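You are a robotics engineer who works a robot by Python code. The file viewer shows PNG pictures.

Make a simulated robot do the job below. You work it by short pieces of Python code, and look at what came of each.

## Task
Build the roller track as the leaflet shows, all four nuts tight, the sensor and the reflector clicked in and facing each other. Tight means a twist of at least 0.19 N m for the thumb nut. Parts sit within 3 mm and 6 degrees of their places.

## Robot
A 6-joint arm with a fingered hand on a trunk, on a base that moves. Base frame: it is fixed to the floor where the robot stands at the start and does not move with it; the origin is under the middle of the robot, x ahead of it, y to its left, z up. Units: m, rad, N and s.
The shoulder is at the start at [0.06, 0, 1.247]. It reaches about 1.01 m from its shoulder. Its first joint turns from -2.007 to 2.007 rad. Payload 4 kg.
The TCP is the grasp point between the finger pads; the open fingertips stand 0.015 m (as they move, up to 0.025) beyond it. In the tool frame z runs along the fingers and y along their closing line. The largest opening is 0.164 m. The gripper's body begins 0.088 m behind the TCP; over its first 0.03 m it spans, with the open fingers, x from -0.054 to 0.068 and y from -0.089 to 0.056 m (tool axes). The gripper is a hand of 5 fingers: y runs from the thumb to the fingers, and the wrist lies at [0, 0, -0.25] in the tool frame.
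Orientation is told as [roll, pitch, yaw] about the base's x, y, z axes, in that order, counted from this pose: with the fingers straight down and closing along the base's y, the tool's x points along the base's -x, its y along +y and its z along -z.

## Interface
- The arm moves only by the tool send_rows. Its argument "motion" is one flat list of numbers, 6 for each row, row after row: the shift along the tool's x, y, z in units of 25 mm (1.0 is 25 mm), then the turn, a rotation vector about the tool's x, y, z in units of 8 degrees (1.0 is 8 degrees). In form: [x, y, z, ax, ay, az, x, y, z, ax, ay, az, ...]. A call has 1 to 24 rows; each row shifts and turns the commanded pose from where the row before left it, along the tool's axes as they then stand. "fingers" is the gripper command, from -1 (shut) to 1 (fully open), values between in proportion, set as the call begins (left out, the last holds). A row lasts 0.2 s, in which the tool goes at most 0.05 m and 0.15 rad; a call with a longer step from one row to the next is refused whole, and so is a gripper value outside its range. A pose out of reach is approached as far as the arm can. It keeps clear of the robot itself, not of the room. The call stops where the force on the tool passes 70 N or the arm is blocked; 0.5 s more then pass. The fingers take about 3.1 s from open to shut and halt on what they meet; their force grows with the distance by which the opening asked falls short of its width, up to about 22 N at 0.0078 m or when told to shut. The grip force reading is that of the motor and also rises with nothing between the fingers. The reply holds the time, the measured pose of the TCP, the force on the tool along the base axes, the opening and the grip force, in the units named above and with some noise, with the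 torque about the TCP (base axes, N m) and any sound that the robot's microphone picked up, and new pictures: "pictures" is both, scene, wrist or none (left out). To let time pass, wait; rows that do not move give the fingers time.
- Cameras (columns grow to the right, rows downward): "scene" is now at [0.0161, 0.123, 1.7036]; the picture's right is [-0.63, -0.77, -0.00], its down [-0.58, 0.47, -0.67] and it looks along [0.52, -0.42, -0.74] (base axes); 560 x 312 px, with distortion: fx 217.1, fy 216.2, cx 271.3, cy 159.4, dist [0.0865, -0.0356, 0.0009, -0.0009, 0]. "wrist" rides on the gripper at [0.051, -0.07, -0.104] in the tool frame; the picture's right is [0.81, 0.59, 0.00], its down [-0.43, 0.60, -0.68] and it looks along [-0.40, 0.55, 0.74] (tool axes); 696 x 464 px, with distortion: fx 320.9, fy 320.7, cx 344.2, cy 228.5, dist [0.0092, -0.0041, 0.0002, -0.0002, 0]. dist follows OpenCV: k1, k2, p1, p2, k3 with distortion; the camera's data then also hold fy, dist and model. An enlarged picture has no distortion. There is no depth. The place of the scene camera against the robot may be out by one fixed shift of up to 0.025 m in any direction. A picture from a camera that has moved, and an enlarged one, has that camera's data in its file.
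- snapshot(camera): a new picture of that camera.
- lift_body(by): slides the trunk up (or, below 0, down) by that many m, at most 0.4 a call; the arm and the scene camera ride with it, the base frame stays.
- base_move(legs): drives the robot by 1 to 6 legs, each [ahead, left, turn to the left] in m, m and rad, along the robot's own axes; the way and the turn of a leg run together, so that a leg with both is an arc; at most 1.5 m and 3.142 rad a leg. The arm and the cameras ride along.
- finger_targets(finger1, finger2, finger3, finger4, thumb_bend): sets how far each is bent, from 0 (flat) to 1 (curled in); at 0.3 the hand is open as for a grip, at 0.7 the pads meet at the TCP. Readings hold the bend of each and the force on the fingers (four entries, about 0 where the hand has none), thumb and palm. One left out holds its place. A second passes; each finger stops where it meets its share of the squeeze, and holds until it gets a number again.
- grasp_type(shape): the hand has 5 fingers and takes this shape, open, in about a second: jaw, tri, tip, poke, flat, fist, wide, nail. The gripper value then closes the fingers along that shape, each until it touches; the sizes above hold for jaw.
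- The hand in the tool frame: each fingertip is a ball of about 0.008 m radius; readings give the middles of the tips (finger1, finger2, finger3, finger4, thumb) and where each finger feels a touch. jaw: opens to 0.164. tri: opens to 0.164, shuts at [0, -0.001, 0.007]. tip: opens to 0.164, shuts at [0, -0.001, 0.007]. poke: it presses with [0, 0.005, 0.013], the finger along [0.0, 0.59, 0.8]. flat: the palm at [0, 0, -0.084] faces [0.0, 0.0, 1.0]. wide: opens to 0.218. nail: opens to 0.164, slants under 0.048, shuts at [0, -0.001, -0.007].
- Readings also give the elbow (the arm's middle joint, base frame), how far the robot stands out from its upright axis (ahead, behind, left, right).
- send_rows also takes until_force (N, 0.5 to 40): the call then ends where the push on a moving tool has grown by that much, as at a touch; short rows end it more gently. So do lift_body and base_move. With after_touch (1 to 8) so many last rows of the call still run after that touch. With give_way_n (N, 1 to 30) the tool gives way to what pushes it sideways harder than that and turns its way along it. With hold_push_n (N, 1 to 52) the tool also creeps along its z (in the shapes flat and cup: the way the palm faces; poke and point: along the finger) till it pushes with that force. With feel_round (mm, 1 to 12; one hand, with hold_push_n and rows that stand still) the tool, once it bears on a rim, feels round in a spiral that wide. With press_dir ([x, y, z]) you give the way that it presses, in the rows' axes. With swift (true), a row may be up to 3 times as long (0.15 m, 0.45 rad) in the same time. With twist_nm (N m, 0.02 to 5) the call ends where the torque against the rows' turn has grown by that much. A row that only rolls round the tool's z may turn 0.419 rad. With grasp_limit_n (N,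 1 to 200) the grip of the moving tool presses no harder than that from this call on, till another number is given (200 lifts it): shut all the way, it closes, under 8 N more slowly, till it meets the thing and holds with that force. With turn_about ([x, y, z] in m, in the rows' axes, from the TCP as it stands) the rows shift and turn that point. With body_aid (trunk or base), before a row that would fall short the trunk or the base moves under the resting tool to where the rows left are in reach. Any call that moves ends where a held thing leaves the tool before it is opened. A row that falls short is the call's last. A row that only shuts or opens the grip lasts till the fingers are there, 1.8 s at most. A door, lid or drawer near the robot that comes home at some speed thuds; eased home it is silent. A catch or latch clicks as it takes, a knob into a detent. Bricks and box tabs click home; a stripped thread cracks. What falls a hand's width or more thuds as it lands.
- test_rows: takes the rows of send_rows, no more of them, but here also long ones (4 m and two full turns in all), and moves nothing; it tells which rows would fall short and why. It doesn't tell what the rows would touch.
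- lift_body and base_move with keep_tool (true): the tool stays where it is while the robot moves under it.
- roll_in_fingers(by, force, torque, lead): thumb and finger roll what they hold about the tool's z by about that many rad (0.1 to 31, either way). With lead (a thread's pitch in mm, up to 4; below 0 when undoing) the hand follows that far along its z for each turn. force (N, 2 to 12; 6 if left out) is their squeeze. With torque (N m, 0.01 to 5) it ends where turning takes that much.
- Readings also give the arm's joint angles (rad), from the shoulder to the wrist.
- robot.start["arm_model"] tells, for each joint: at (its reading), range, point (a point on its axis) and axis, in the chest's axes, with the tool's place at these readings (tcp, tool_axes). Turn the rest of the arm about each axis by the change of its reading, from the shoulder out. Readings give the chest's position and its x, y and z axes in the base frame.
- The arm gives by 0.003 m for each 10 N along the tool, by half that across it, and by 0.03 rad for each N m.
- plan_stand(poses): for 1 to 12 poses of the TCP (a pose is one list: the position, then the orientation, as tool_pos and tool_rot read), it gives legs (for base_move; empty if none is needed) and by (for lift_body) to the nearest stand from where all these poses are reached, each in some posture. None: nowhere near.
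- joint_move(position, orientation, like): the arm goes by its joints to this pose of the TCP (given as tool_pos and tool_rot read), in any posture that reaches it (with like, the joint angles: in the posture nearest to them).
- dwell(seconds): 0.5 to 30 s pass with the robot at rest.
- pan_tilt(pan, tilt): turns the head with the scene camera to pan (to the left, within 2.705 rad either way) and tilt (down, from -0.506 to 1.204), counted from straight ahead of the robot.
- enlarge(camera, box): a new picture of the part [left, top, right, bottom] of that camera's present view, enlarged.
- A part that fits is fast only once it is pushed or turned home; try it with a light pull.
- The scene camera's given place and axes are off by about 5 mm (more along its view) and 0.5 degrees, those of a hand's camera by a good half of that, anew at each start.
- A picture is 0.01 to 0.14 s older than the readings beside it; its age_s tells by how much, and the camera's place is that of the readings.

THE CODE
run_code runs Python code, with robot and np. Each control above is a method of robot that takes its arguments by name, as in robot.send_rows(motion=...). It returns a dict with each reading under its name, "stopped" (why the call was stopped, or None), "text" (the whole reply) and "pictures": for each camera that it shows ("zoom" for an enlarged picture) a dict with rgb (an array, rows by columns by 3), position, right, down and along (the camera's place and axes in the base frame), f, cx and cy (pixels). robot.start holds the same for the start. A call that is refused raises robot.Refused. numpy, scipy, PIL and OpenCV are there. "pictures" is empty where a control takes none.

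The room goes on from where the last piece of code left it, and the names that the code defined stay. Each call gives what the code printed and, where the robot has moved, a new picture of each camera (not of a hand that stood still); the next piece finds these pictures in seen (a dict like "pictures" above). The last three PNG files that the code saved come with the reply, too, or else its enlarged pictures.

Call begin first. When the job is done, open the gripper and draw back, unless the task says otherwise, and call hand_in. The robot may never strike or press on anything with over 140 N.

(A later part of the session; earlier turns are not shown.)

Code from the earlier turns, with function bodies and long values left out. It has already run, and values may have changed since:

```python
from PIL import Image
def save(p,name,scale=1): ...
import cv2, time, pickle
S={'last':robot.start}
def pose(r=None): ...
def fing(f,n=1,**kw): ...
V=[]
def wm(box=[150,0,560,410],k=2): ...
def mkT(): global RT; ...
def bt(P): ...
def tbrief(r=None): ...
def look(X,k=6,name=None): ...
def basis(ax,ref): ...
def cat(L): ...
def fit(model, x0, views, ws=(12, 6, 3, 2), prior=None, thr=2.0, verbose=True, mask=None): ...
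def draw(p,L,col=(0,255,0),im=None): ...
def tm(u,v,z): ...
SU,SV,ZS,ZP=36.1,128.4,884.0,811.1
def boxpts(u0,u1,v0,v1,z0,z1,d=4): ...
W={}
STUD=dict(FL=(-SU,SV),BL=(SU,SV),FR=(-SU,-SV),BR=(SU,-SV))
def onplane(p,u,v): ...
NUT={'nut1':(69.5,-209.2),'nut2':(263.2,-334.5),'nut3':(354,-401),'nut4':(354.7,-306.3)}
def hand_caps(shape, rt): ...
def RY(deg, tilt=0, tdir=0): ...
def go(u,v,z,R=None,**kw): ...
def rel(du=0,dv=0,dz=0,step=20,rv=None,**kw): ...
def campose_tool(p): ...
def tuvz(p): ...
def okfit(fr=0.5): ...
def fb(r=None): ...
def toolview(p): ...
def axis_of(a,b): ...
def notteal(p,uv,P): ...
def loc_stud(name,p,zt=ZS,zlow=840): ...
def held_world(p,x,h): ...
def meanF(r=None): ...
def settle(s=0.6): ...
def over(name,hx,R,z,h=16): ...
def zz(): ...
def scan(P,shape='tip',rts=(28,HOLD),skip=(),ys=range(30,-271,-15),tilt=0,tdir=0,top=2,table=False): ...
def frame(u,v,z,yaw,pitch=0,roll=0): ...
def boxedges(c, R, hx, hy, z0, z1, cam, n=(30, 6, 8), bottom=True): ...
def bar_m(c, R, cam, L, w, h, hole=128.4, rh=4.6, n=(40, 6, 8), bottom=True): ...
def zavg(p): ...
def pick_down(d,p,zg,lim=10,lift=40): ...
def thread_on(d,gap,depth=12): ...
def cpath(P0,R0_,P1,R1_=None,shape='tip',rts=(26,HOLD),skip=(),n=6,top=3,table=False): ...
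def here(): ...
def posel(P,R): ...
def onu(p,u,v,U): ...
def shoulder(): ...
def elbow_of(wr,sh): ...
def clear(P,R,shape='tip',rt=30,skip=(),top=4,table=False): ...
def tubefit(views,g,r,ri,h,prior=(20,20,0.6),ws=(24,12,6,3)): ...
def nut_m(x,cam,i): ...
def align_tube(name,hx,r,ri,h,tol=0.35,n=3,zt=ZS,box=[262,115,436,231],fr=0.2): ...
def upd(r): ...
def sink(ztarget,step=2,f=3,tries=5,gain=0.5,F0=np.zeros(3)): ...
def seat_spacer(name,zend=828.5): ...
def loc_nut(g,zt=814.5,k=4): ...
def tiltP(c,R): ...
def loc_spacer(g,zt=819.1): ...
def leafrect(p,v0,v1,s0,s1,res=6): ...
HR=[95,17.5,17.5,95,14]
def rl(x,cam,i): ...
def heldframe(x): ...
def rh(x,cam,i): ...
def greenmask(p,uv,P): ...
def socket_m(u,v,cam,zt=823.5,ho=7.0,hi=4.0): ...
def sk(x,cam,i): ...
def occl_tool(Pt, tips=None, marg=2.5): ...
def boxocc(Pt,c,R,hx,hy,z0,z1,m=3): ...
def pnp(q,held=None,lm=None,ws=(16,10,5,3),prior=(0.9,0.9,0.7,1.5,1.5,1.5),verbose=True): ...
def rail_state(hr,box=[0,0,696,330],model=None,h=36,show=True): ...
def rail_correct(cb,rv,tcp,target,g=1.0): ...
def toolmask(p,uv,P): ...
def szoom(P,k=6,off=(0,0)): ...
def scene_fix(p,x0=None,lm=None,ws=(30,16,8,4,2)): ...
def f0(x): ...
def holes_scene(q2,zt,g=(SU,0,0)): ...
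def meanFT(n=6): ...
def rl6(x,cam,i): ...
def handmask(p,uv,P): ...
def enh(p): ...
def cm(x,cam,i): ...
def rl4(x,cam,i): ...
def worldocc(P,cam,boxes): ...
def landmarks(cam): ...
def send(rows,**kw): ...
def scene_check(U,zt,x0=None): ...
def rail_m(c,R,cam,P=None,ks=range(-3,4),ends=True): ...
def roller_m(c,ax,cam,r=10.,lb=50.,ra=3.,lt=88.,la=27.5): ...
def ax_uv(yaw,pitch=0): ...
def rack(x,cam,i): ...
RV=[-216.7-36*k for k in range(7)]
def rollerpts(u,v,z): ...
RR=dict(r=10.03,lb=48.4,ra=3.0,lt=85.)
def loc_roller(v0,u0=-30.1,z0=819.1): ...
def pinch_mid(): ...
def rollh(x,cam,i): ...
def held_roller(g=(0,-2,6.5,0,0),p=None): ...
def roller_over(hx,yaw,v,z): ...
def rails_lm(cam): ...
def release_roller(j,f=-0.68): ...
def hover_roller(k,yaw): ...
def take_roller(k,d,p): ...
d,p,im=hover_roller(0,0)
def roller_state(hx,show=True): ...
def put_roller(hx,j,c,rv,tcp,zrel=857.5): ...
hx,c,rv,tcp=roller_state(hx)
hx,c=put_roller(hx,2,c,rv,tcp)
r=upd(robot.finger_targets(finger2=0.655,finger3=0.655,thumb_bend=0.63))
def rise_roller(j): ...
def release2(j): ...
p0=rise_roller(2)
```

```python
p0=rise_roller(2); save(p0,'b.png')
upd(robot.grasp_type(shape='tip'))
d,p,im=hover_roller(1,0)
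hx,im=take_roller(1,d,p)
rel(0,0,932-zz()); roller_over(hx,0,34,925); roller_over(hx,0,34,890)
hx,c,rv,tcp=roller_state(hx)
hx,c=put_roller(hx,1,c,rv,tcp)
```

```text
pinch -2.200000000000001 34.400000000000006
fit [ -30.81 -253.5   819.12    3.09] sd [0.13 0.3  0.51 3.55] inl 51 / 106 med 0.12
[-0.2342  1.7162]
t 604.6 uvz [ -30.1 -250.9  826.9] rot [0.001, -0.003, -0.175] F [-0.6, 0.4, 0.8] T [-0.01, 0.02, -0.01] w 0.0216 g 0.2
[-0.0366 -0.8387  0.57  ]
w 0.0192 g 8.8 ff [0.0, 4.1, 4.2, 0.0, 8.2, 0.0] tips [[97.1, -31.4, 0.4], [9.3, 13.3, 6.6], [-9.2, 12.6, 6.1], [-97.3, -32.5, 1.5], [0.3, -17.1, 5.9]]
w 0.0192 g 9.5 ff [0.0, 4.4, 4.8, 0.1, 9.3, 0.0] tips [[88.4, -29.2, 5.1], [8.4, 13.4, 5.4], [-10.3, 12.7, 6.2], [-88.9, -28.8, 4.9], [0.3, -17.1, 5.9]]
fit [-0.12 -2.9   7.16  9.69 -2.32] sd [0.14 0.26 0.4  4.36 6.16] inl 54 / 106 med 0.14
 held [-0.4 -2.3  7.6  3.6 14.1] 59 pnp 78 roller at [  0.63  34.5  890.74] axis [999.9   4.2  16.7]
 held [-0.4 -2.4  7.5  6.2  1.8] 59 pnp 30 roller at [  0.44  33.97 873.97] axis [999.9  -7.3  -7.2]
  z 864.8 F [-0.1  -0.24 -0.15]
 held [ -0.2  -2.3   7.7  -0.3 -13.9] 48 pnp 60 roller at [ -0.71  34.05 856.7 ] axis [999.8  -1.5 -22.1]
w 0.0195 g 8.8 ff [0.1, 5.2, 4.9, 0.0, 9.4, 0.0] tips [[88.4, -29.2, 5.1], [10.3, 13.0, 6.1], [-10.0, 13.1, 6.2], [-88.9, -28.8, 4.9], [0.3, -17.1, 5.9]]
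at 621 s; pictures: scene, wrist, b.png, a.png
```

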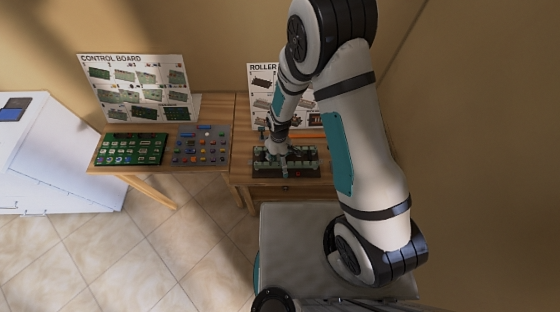

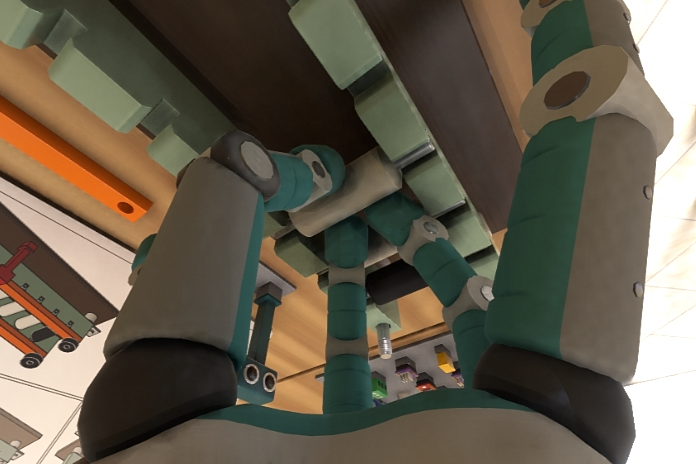

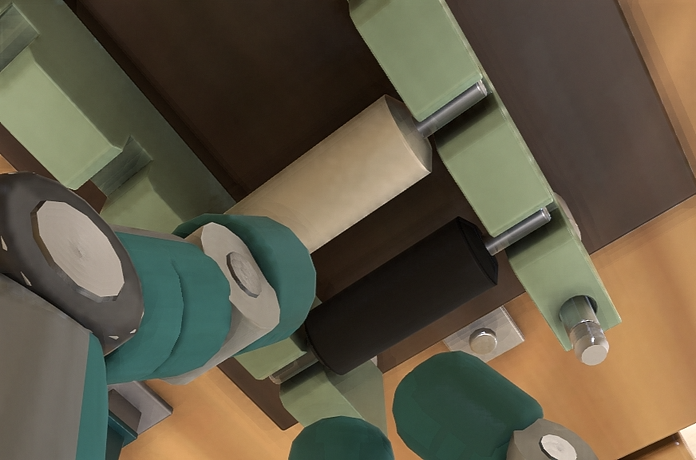

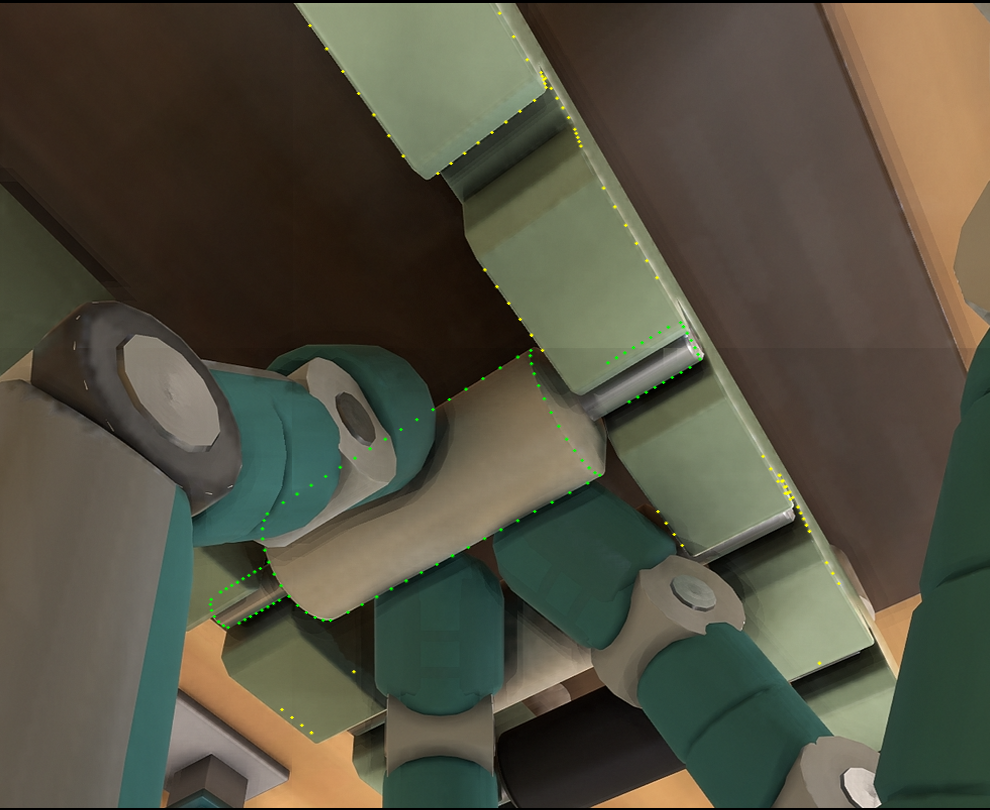

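```python
def release_roller(j,f=-0.71):
    fing(f); settle(0.5); fb(); print(meanF()); return rise_roller(j)
p0=release_roller(1); save(p0,'b.png')
d,p,im=hover_roller(4,0)
hx,im=take_roller(4,d,p)
rel(0,0,932-zz()); roller_over(hx,0,-68,925); roller_over(hx,0,-68,890)
hx,c,rv,tcp=roller_state(hx)
hx,c=put_roller(hx,-2,c,rv,tcp)
```

```text
w 0.0244 g 0.1 ff [0.1, 0.6, 1.6, 0.0, 0.0, 0.0] tips [[88.4, -29.2, 5.1], [11.3, 14.8, 5.9], [-11.6, 14.4, 6.5], [-88.9, -28.8, 4.9], [0.6, -19.2, 6.1]]
[ 0.0023 -1.644   1.23  ]
pinch -1.7749999999999986 34.85
fit [ -30.19 -360.52  819.1    18.69] sd [0.16 0.33 0.55 4.96] inl 26 / 106 med 0.97
Traceback (most recent call last):
  File "code108", line 5, in <module>
    d,p,im=hover_roller(4,0)
           ~~~~~~~~~~~~^^^^^
  File "code100", line 10, in hover_roller
    s,p,im=loc_roller(RV[k]); okfit(0.25)
                              ~~~~~^^^^^^
  File "code26", line 3, in okfit
    f=S['fit']; assert f['inl']>=fr*f['n'], 'bad fit %s'%f
                       ^^^^^^^^^^^^^^^^^^^
AssertionError: bad fit {'sd': array([0.1612, 0.3348, 0.55  , 4.9574]), 'inl': 26, 'n': 106, 'med': 0.9686241669599556}
at 635 s; pictures: scene, wrist, b.png
```

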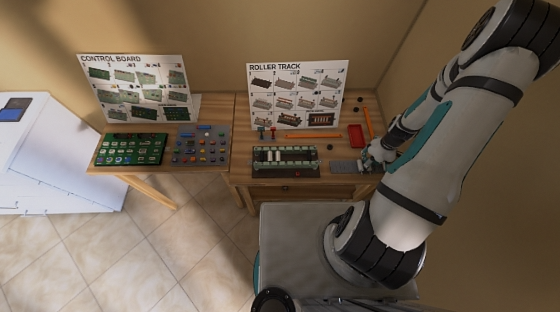

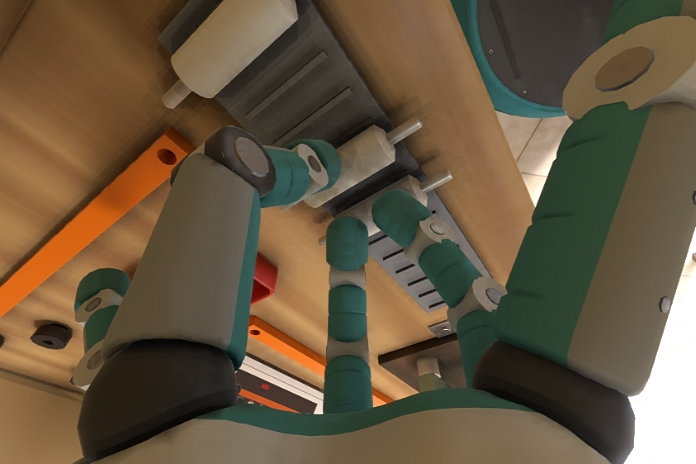

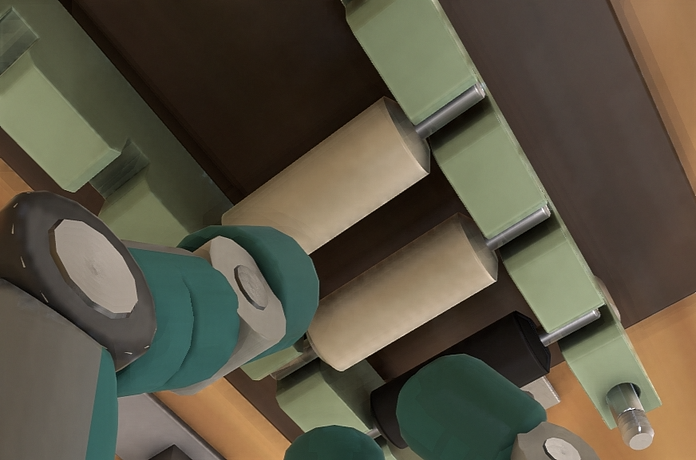

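```python
def loc_roller(v0,u0=-30.1,z0=819.1):
    p=look(tm(u0,v0,z0),3); best=None
    m=lambda x,cam,i: roller_m(tm(x[0],x[1],x[2]),ax_uv(x[3]),cam,**RR)
    for du,dv,da in[(0,0,0),(0,1.5,0),(0,-1.5,0),(2,0,0),(-2,0,0),(2,1.5,0),(2,-1.5,0),(-2,1.5,0)]:
        s=fit(m,[u0+du,v0+dv,z0,da],[p],ws=(12,8,5,3),prior=(3,3,0.6,20),mask=handmask,thr=1.2,verbose=False)
        if best is None or S['fit']['inl']>best[0]['inl']: best=(S['fit'],s)
    S['fit'],s=best; print(' rack fit',np.round(s,1),S['fit']['inl'])
    return s,p,draw(p,m(s,p['position'],0))
s,p,im=loc_roller(RV[4]); mid,span=pinch_mid()
R=RT.T@pose()[1]; tgt=np.array([s[0],s[1],0])-R@[0,mid,0]; d=tgt[:2]-tuvz(p)[:2]; print(d)
Image.fromarray(im).save('a.png')
```

```text
rack fit [ -30.3 -362.9  818.9   -0.5] 49
[1.2486 1.0446]
at 635 s; pictures: a.png
```

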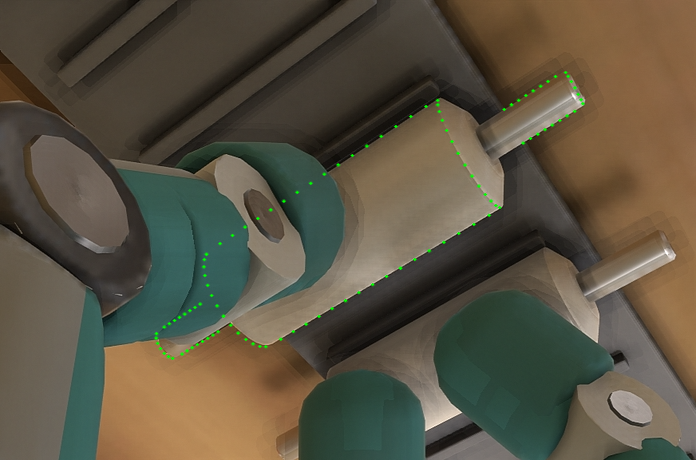

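```python
hx,im=take_roller(4,d,p)
rel(0,0,932-zz()); roller_over(hx,0,-68,925); roller_over(hx,0,-68,890)
hx,c,rv,tcp=roller_state(hx)
hx,c=put_roller(hx,-2,c,rv,tcp)
```

```text
t 638.6 uvz [ -29.6 -360.2  827.2] rot [0.003, 0.004, -0.172] F [-0.2, -0.2, 2.1] T [0.04, -0.06, -0.01] w 0.0221 g 0.1
[-0.3158 -0.8671  1.76  ]
w 0.0204 g 9.2 ff [0.0, 3.9, 3.5, 0.1, 7.2, 0.0] tips [[91.1, -29.1, 4.0], [8.3, 13.1, 4.7], [-8.9, 13.5, 4.9], [-90.8, -30.3, 3.8], [0.0, -15.4, 5.5]]
w 0.0196 g 8.9 ff [0.0, 3.9, 3.9, 0.1, 7.6, 0.0] tips [[88.8, -28.8, 5.1], [9.7, 12.2, 6.0], [-9.1, 12.9, 5.2], [-89.5, -29.2, 4.9], [-0.6, -16.7, 6.2]]
fit [ 0.38 -3.08  7.2   4.67  2.76] sd [0.16 0.28 0.45 4.28 6.47] inl 47 / 106 med 0.26
 held [ 0.2 -2.6  8.5  9.6 -5.5] 52 pnp 36 roller at [  2.69 -65.29 888.16] axis [1000.    -9.5   -1.2]
 held [  0.1  -2.2   9.    7.1 -14.8] 57 pnp 63 roller at [ -1.22 -66.47 870.83] axis [999.9  -5.9  -9. ]
 held [ 0.2 -2.2  8.9 -1.   0. ] 60 pnp 70 roller at [ -0.46 -67.6  872.16] axis [1000.     1.8    5.6]
  z 866.8 F [-0.02 -0.3  -0.07]
 held [ 0.3 -2.2  8.9 -1.6 -0.8] 49 pnp 49 roller at [  0.25 -67.34 857.98] axis [1000.     2.1    3.5]
w 0.0192 g 9.1 ff [0.0, 3.9, 3.8, 0.0, 7.4, 0.0] tips [[88.8, -28.8, 5.1], [10.0, 13.3, 6.1], [-8.7, 13.1, 6.3], [-89.5, -29.2, 4.9], [-0.6, -16.7, 6.2]]
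at 656 s; pictures: scene, wrist, a.png
```

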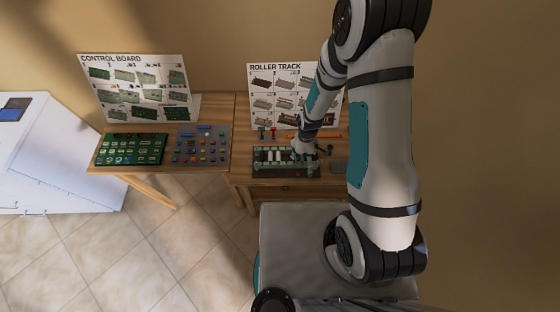

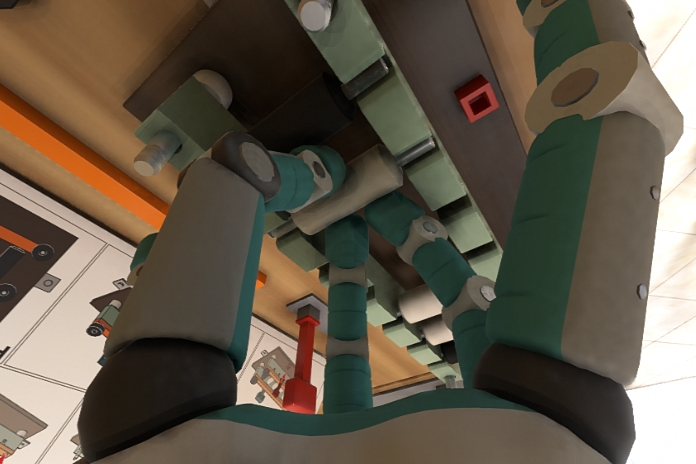

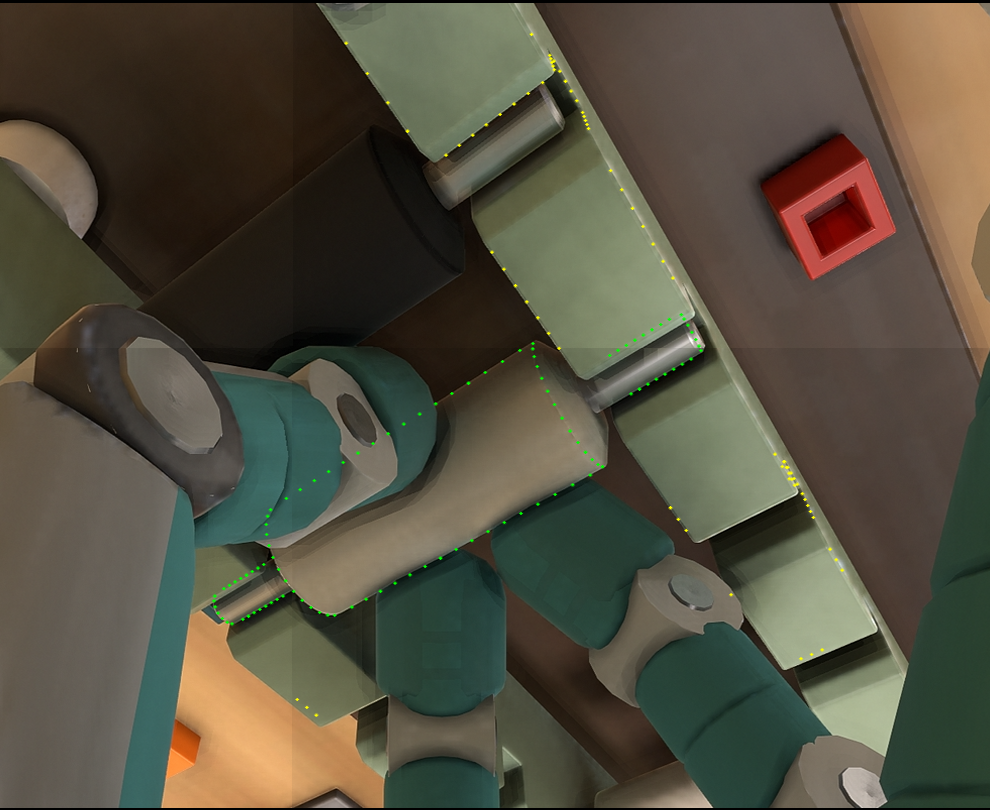

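```python
p0=release_roller(-2); save(p0,'b.png')
def take_roller(k,d,p,dz=13.6):
    rel(d[0],d[1],838-zavg(p),step=6); r=rel(0,0,-dz,step=1.5,until_force=5); settle(); tbrief(); print(meanF())
    assert zz()<828
    fing(-1,grasp_limit_n=9); send([[0]*6]*2); fb()
    rel(0,0,14,step=3); rel(0,0,30,step=10); settle(); fb()
    del W['r%d'%k]
    hx,p,im=held_roller((0,-2.5,5.5,0,0)); okfit(0.25); assert abs(hx[2]-6.5)<4
    return hx,im
go(-20,-170,935,RY(-90)); go(-30,-280,935,RY(-180))
d,p,im=hover_roller(3,-180)
hx,im=take_roller(3,d,p)
rel(0,0,932-zz()); roller_over(hx,-180,-34,925); roller_over(hx,-180,-34,890)
hx,c,rv,tcp=roller_state(hx)
hx,c=put_roller(hx,-1,c,rv,tcp,zrel=858.5)
```

```text
w 0.024 g 0.2 ff [0.0, 0.1, 0.0, 0.0, 0.0, 0.0] tips [[111.2, -36.6, -9.1], [11.6, 15.7, 5.9], [-12.3, 16.3, 7.0], [-109.1, -34.6, -7.9], [-0.3, -20.0, 6.3]]
[ 0.3636  0.1852 -0.32  ]
pinch -1.8749999999999982 33.45
 rack fit [ -29.5 -324.   819.2    2.9] 52
[ 2.8996 -2.4205]
t 677.0 uvz [ -29.6 -326.   823.3] rot [-0.002, -0.005, 2.974] F [-0.6, 0.1, 0.2] T [0.03, 0.0, -0.01] w 0.0221 g 0.0
[-0.3899  0.2569  0.    ]
w 0.0209 g 9.1 ff [0.0, 3.6, 3.9, 0.1, 7.4, 0.1] tips [[100.1, -31.4, -0.5], [8.9, 13.6, 5.8], [-8.8, 14.6, 6.4], [-99.6, -33.2, -0.7], [0.2, -16.7, 6.1]]
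w 0.0198 g 9.5 ff [0.0, 3.8, 4.8, 0.0, 8.5, 0.0] tips [[97.9, -32.0, 1.1], [10.1, 14.1, 5.4], [-8.6, 12.9, 5.9], [-91.1, -30.1, 5.1], [0.0, -17.3, 5.8]]
fit [ 0.78 -2.4   5.64 -1.48 -6.07] sd [0.12 0.2  0.31 3.61 5.71] inl 63 / 106 med 0.16
 held [ 0.8 -2.3  5.8 15.6 -7.6] 62 pnp 47 roller at [ -1.77 -34.69 889.43] axis [999.9 -10.7  12.2]
 held [ 0.8 -2.   5.9  7.5 -5.1] 66 pnp 36 roller at [  1.4  -33.19 873.13] axis [1000.     4.4   -2.3]
 held [ 0.8 -2.1  5.9  6.8 -6.1] 64 pnp 32 roller at [ -0.49 -33.2  872.58] axis [1000.     6.8   -0.2]
 held [ 0.8 -2.   5.9  7.8 -4.7] 65 pnp 38 roller at [ -0.82 -34.62 870.35] axis [1000.     5.6   -2.5]
  STOP: stopped in row 7: the force on the tool changed by as much a
  z 869.8 F [ 0.07 -1.57  0.59]
  z 865.5 F [-0.1   0.08  0.47]
 held [  0.9  -1.5   6.4   6.2 -20.3] 49 pnp 46 roller at [  1.05 -34.13 859.23] axis [999.9   6.2  13.9]
w 0.0184 g 9.2 ff [0.0, 4.5, 5.5, 0.1, 9.4, 0.0] tips [[97.9, -32.0, 1.1], [10.2, 14.4, 6.1], [-8.8, 13.9, 6.9], [-91.1, -30.1, 5.1], [0.1, -17.5, 6.2]]
at 699 s; pictures: scene, wrist, b.png, a.png
```

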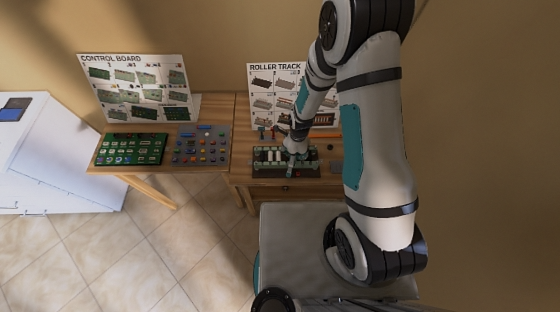

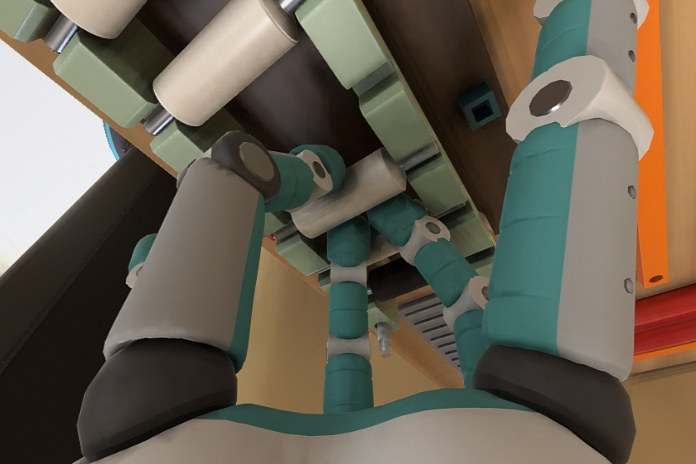

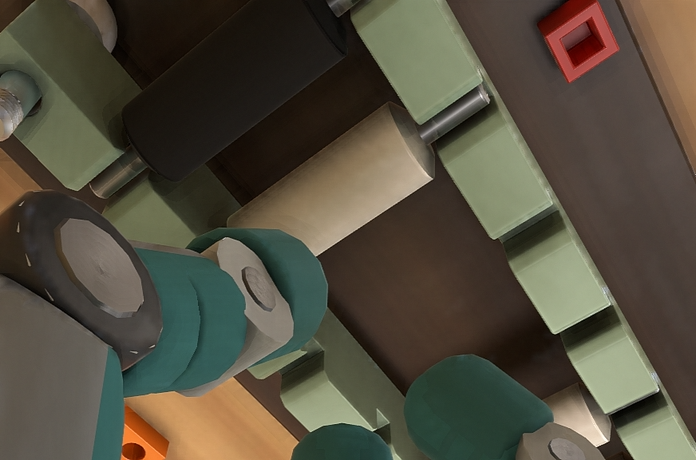

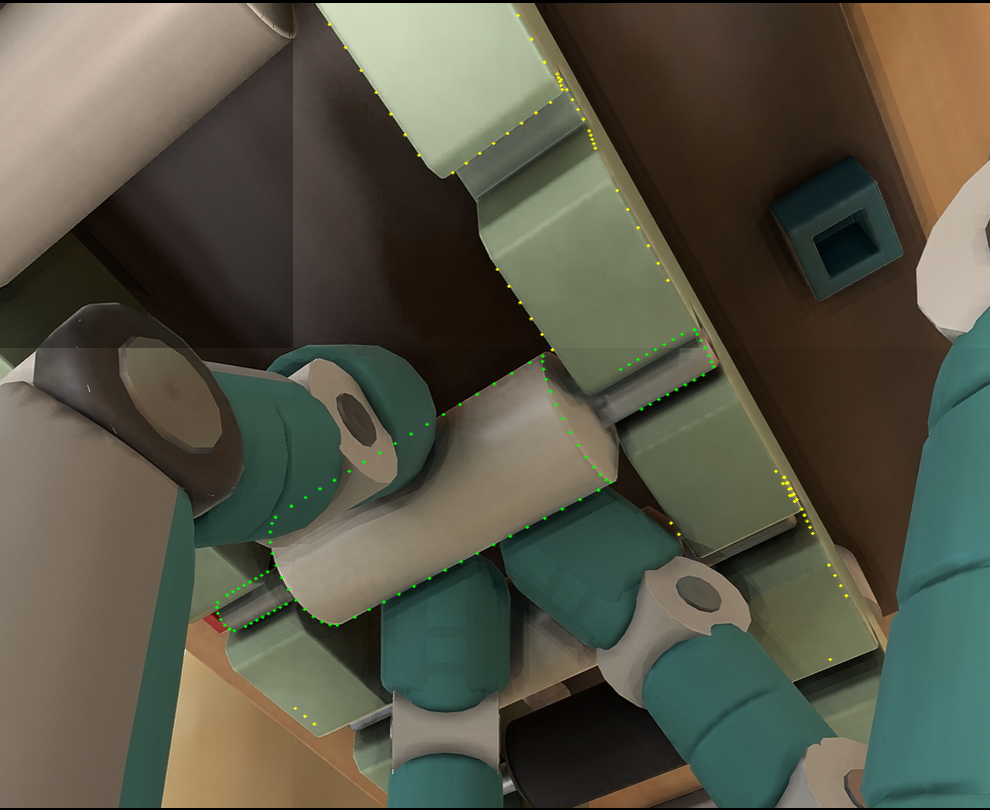

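```python
p0=release_roller(-1); save(p0,'b.png')
go(-30,-380,935,RY(-180))
d,p,im=hover_roller(6,-180)
hx,im=take_roller(6,d,p,dz=13.0)
rel(0,25,935-zz()); go(-25,-250,935,RY(-180)); go(-15,-140,935,RY(-90),step=0.03); go(0,-40,935,RY(0),step=0.03)
roller_over(hx,0,0,925); roller_over(hx,0,0,890)
hx,c,rv,tcp=roller_state(hx)
hx,c=put_roller(hx,0,c,rv,tcp,zrel=859)
```

```text
w 0.0235 g 0.0 ff [0.0, 1.0, 0.7, 0.0, 0.0, 0.0] tips [[99.4, -31.5, 0.8], [12.2, 15.8, 6.6], [-10.3, 16.3, 7.0], [-91.1, -30.1, 5.1], [0.4, -19.6, 5.5]]
[-0.0258  1.4877  0.91  ]
pinch -1.6000000000000014 34.2
 rack fit [ -27.2 -432.8  819.4    0.3] 48
[ 2.399  -0.0357]
t 715.5 uvz [ -28.8 -434.6  825.3] rot [-0.001, -0.001, 2.97] F [-0.3, 0.3, 0.6] T [-0.04, -0.04, -0.01] w 0.0214 g 0.1
[ 0.0383 -0.511   0.55  ]
w 0.0214 g 9.1 ff [0.1, 4.1, 3.4, 0.0, 7.2, 0.0] tips [[100.9, -32.9, -0.8], [10.1, 13.8, 5.3], [-9.4, 14.0, 5.6], [-101.2, -31.9, 0.6], [-0.2, -16.9, 5.5]]
w 0.0203 g 8.8 ff [0.0, 5.1, 3.5, 0.1, 8.6, 0.0] tips [[98.0, -31.9, 0.5], [9.0, 12.7, 6.2], [-8.7, 12.7, 5.3], [-88.9, -28.7, 5.4], [-0.2, -16.9, 5.5]]
fit [-0.25 -2.46  5.78 -0.13 18.55] sd [0.12 0.21 0.32 4.09 6.13] inl 50 / 106 med 0.23
 held [ -0.2  -2.    6.3 -17.5   2.7] 61 pnp 66 roller at [  0.7   -1.28 891.3 ] axis [999.8  16.9   6.7]
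 held [ -0.3  -2.    6.2 -12.2   3.4] 64 pnp 76 roller at [  0.41   2.28 871.12] axis [1000.     2.8    6.5]
 held [ -0.3  -1.9   6.3 -11.6   4.1] 63 pnp 64 roller at [  0.35   0.25 871.01] axis [1000.     2.5    8.6]
  z 864.9 F [-0.16  0.21  0.24]
 held [-0.2 -2.   6.2 -9.   3.8] 50 pnp 44 roller at [ -0.2   -2.22 859.53] axis [1000.    -1.2    8.2]
w 0.02 g 9.0 ff [0.0, 5.1, 3.5, 0.1, 7.9, 0.0] tips [[98.0, -31.9, 0.5], [9.0, 12.7, 6.2], [-10.8, 12.1, 6.0], [-88.9, -28.7, 5.4], [-0.2, -16.9, 5.5]]
at 739 s; pictures: scene, wrist, b.png, a.png
```

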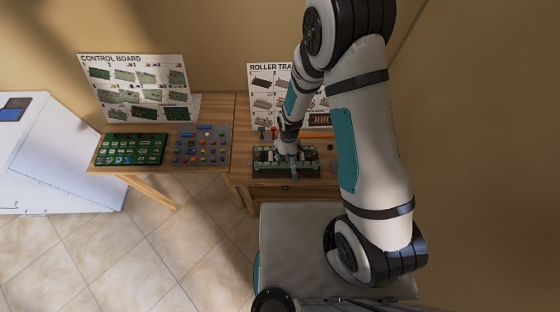

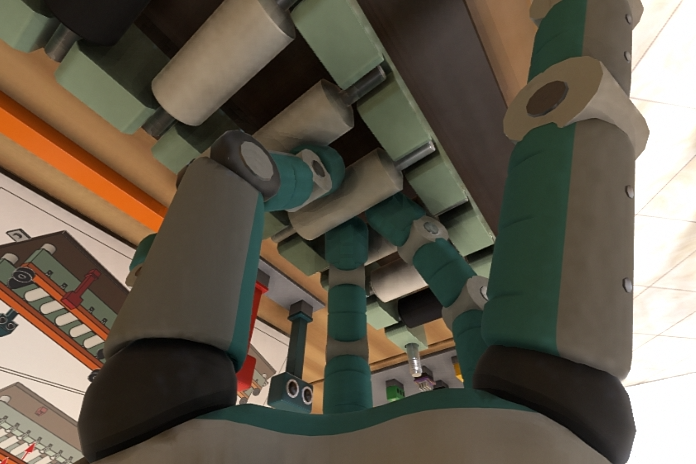

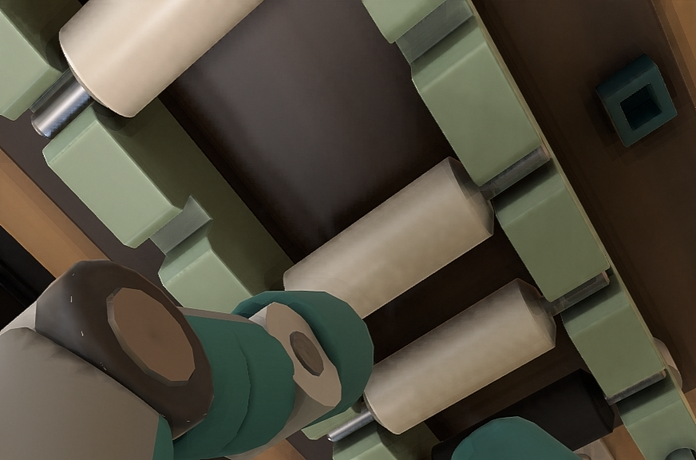

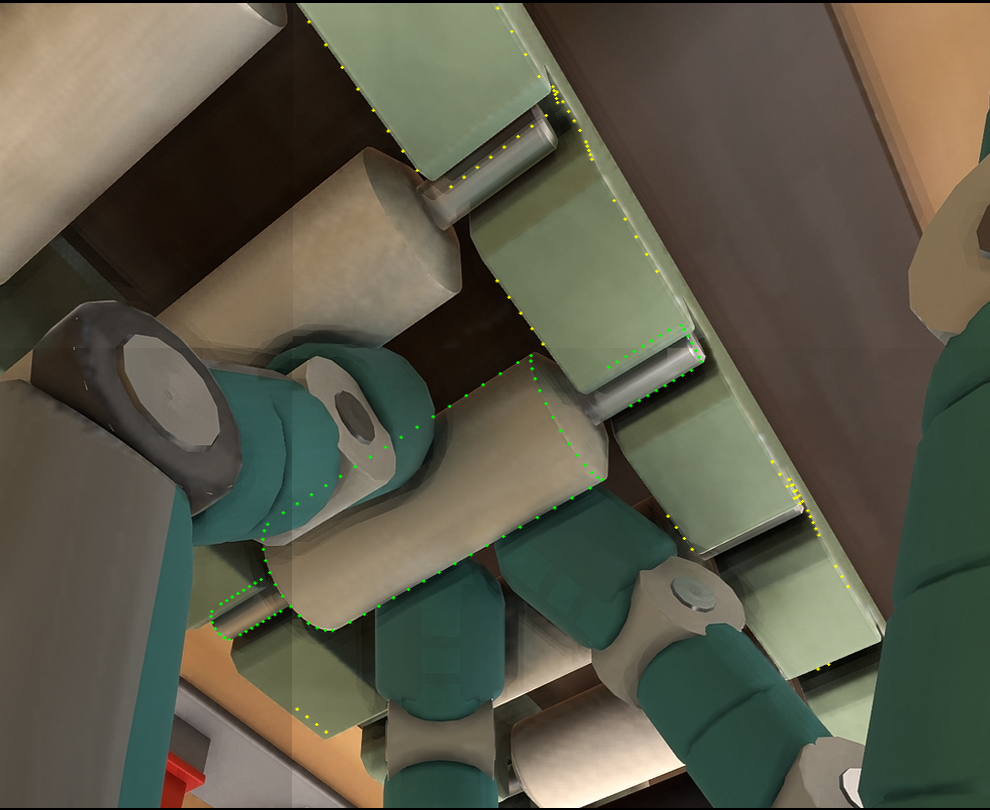

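```python
p0=release_roller(0,-0.715)
go(-10,-10,990,RY(-54)); fing(1.0); go(-45,-20,1000,RY(-54)); settle()
q=wm([170,0,560,300],3); q2=pnp(q,lm=lambda cam: rails_lm(cam)+landmarks(cam))
for j in range(-3,4):
    m=lambda x,cam,i: roller_m(tm(x[0],x[1],x[2]),ax_uv(x[3],x[4]),cam,**RR)
    x=fit(m,[0,34*j,855.8,0,0],[q2],ws=(6,4,2),prior=(2,1,2,10,20),mask=handmask,thr=1.2,verbose=False); print(j,np.round(x,1),S['fit']['inl'])
save(q,'a.png')
go(60,-130,960,RY(-54)); settle()
G1=wm([170,0,560,300],3)
def bar1_m(x,cam,i):
    c,R=frame(x[0],x[1],x[2],x[3]+1570.796); return bar_m(c,R,cam,x[4],x[5],x[6],hole=128.5,rh=x[7],bottom=True)
xb1=fit(bar1_m,[135,-139,811.1,0,277,16,8,4.6],[G1,q2,V[7],V[11]],ws=(10,6,4,2),prior=[3,3,1,10,2,1,1,0.5],mask=notteal)
Image.fromarray(draw(G1,bar1_m(xb1,G1['position'],0))[200:700]).save('b.png')
```

```text
w 0.0235 g 0.0 ff [0.0, 0.1, 0.1, 0.1, 0.1, 0.1] tips [[98.0, -31.9, 0.5], [10.2, 14.3, 5.9], [-10.8, 14.8, 6.5], [-88.9, -28.7, 5.4], [0.3, -18.9, 5.8]]
[-0.0817 -0.2883  0.1   ]
fit [ 0.77  0.42 -0.15  0.89 -0.32 -1.16] sd [0.28 0.33 0.18 1.01 1.08 0.54] inl 415 / 676 med 0.51
-3 [   0.  -102.2  856.2   -2.7    6.3] 75
-2 [ -1.  -69.  856.3  -1.1  -7.2] 101
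-1 [  0.6 -34.3 856.4   0.9   1.6] 57
0 [ -1.   -1.  855.4  -1.4  -2.3] 88
1 [ -1.3  34.2 855.7  -0.1  -5. ] 101
2 [ -0.7  67.6 855.6   1.3  -5.3] 97
3 [  0.9 102.2 855.9   1.4  -3.7] 71
fit [ 135.07 -140.69  811.54   -3.96  276.87   15.98    9.06    4.47] sd [0.24 0.13 0.33 0.86 0.37 0.18 0.26 0.13] inl 513 / 752 med 0.13
at 751 s; pictures: scene, wrist, a.png, b.png
```

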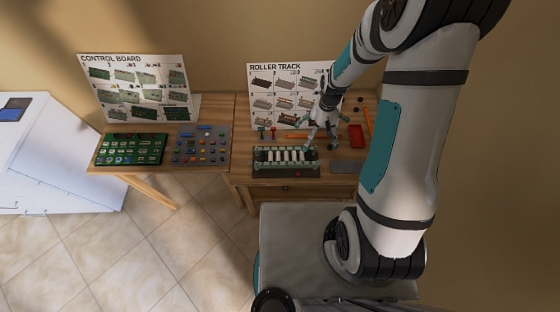

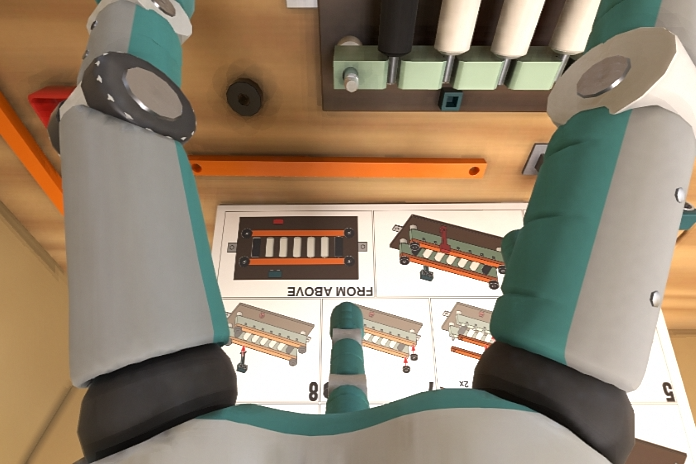

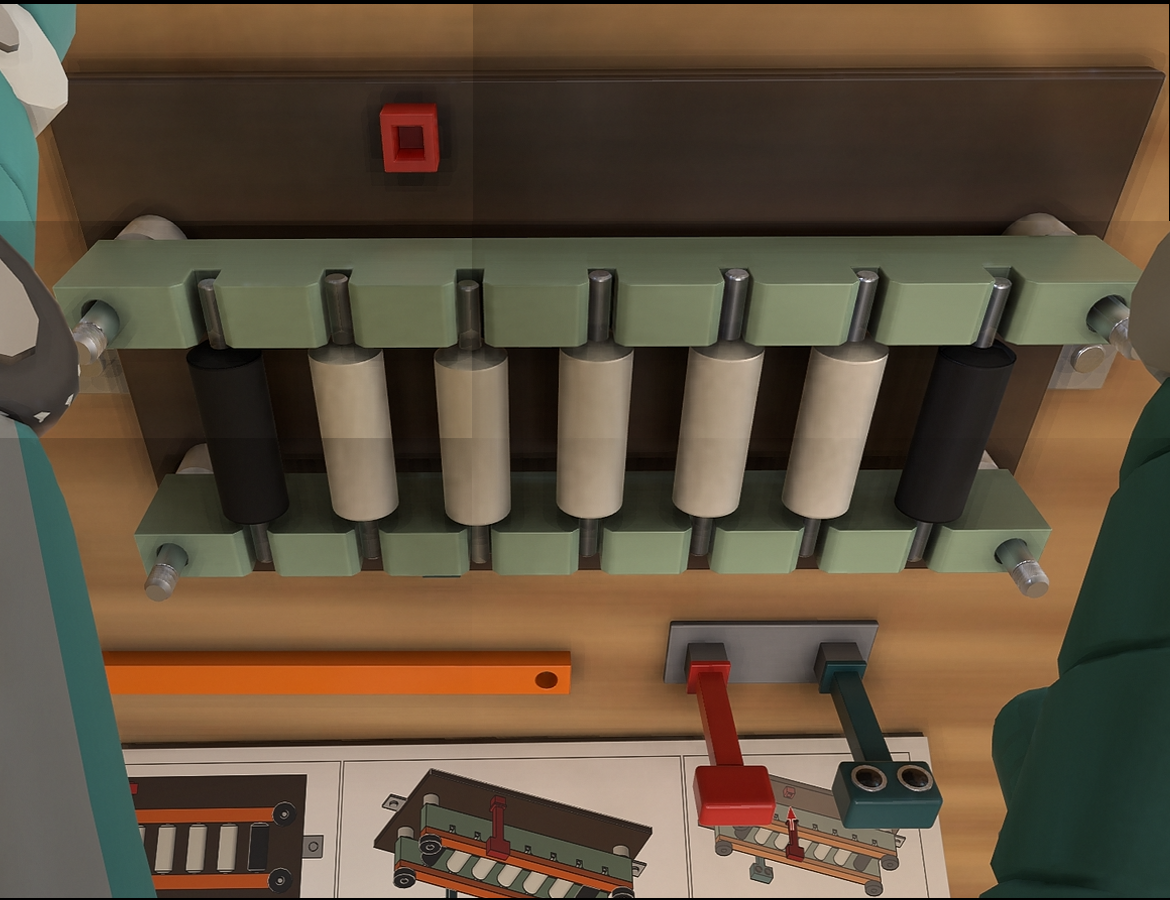

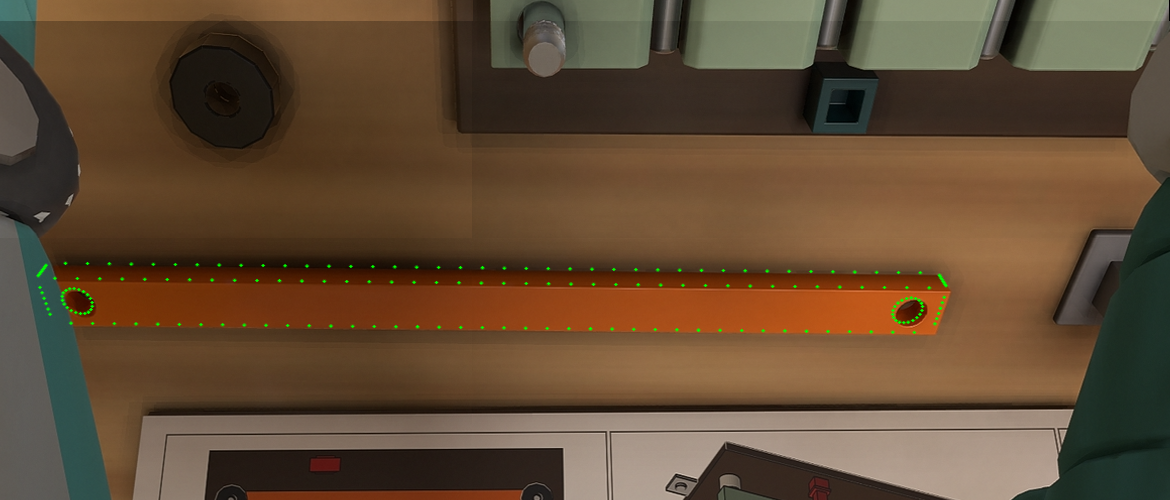

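```python
W['bar1']=boxpts(127,143,-279,-2,803,812,3)
print(cpath([135,-140.7,816],RY(-90),[135,-140.7,880],None,'tip',(24,HR),skip=('bar1',),top=4))
for U in(SU,-SU): print(cpath([U,0,876],RY(-90),[U,0,920],None,'tip',(24,HR),skip=('railB','railF'),top=4))
fing(-0.6); go(130,-140.7,930,RY(-90)); go(135,-140.7,842,RY(-90),step=0.015); settle(1); fb()
BP=dict(L=277,w=16,h=9,hole=128.5,rh=4.5)
def barw(x,cam,i):
    c,R=frame(x[0],x[1],x[2],x[3]); return bar_m(c,R,cam,**BP,n=(90,6,3))
q=wm([0,0,696,330],3)
xb=fit(barw,[135,-140.7,812,1570.8-4],[q],ws=(14,8,5,3),prior=[3,1,0.6,10],mask=handmask); print(tuvz(q),here())
Image.fromarray(cv2.resize(draw(q,barw(xb,q['position'],0)),None,fx=0.7,fy=0.7,interpolation=cv2.INTER_AREA)).save('a.png')
```

```text
[(12.4, 'leaflet', 'f2.0'), (13.9, 'plate', 'f1.2'), (15.9, 'leaffoot', 'f2.2'), (16.9, 'sockT', 'f1.2')]
[(-5.3, 'slot0', 'f5.2'), (-0.9, 'slot-3', 'f4.2'), (-0.9, 'slot3', 'f1.2'), (7.3, 'slot-2', 'f4.2')]
[(-1.6, 'slot0', 'f3.2'), (5.2, 'slot-1', 'f3.2'), (5.2, 'slot1', 'f2.2'), (18.8, 'slot-3', 'f4.2')]
w 0.0316 g 0.2 ff [0.1, 0.1, 0.0, 0.0, 0.0, 0.1] tips [[113.6, -36.4, -11.2], [14.9, 18.6, 6.9], [-14.7, 19.0, 7.4], [-113.4, -37.3, -11.3], [-0.1, -25.2, 6.9]]
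fit [ 133.7  -140.7   812.07 1567.77] sd [0.24 1.   0.44 0.98] inl 91 / 328 med 0.19
[ 134.7096 -141.467   839.621 ] [ 135.7232 -141.9287  839.9   ]
at 759 s; pictures: scene, wrist, a.png
```

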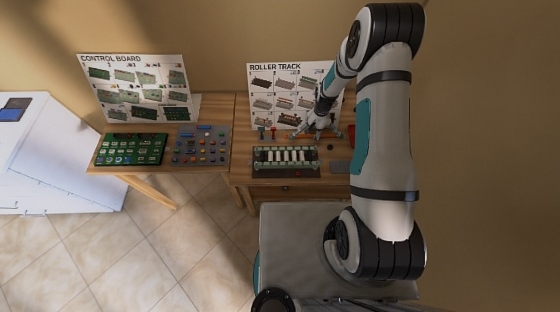

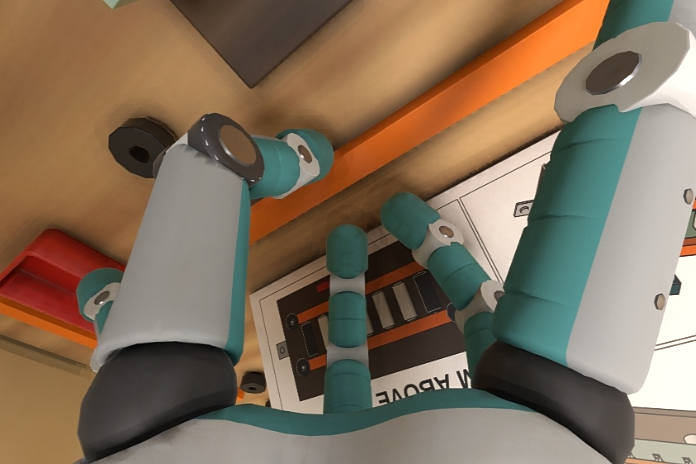

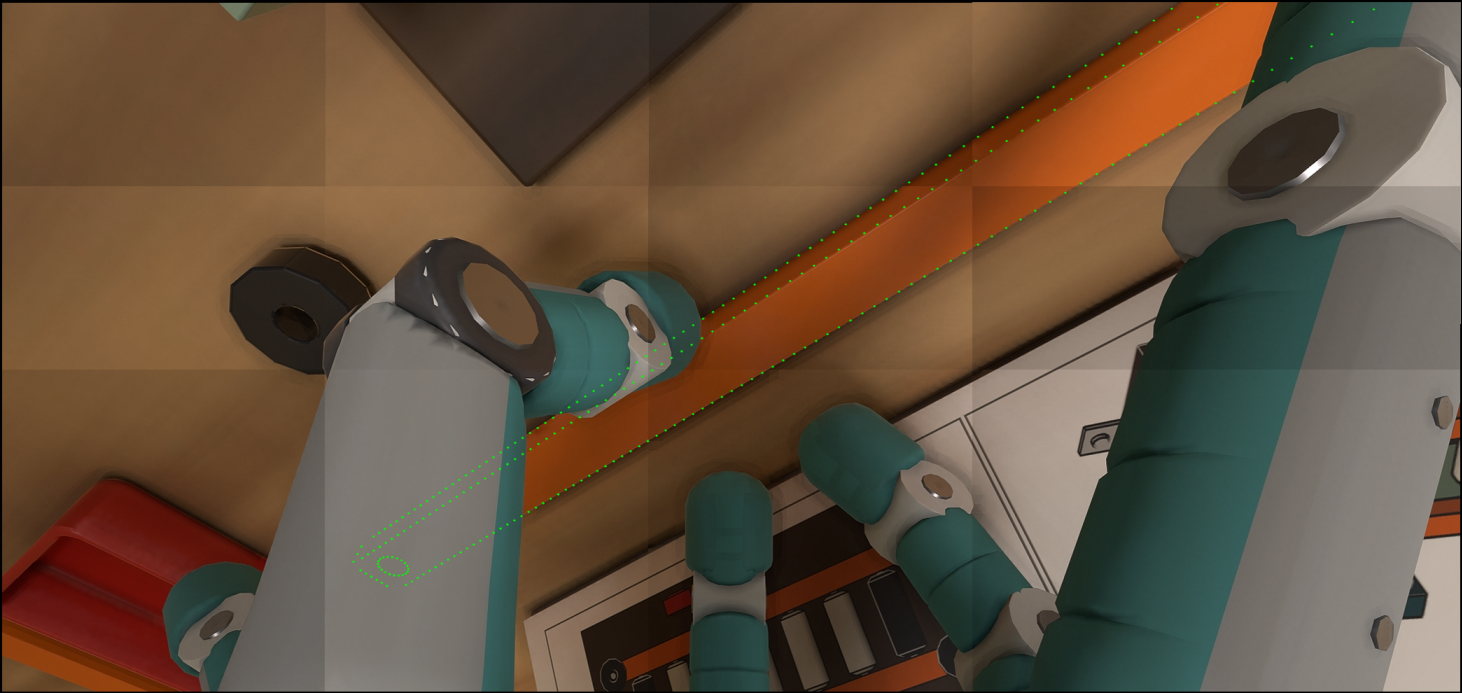

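```python
import inspect
print(BP, STUD, NUT)
print(here(), xb)
```

```text
{'L': 277, 'w': 16, 'h': 9, 'hole': 128.5, 'rh': 4.5} {'FL': (-36.1, 128.4), 'BL': (36.1, 128.4), 'FR': (-36.1, -128.4), 'BR': (36.1, -128.4)} {'nut1': (69.5, -209.2), 'nut2': (np.float64(287.7346737519767), np.float64(-369.3750529085372)), 'nut3': (np.float64(352.6245901628291), np.float64(-402.07069537753404)), 'nut4': (np.float64(353.8210188274839), np.float64(-307.05934782405336))}
[ 135.7232 -141.9287  839.9   ] [ 133.7046 -140.6996  812.0717 1567.7651]
at 759 s; pictures: none, as the robot has not moved
```

```python
a=robot.snapshot(camera='wrist'); b=robot.snapshot(camera='scene')
Image.fromarray(a['pictures']['wrist']['rgb']).resize((1392,928)).save('a.png')
Image.fromarray(b['pictures']['scene']['rgb']).resize((1120,624)).save('b.png')
print(S['boxes'],S['rboxes'],W.keys())
```

```text
[((26.1, -140, 825), (46.1, 140, 865)), ((-46.1, -140, 825), (-26.1, 140, 865))] [((-27, 92, 845), (27, 112, 866)), ((-27, -112, 845), (27, -92, 866)), ((-27, 58, 845), (27, 78, 866)), ((-27, 24, 845), (27, 44, 866)), ((-27, -78, 845), (27, -58, 866)), ((-27, -44, 845), (27, -24, 866)), ((-27, -10, 845), (27, 10, 866))] dict_keys(['studFL', 'studBL', 'studFR', 'studBR', 'plate', 'leaflet', 'sensor', 'reflector', 'bar2', 'bar1', 'tray', 'othertable', 'nut1', 'nut2', 'nut3', 'nut4', 'sockT', 'sockR', 'leaffoot', 'spFL', 'spBL', 'spFR', 'spBR', 'railB', 'railF', 'slot3', 'slot-3', 'slot2', 'slot1', 'slot-2', 'slot-1', 'slot0'])
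at 759 s; pictures: a.png, b.png
```

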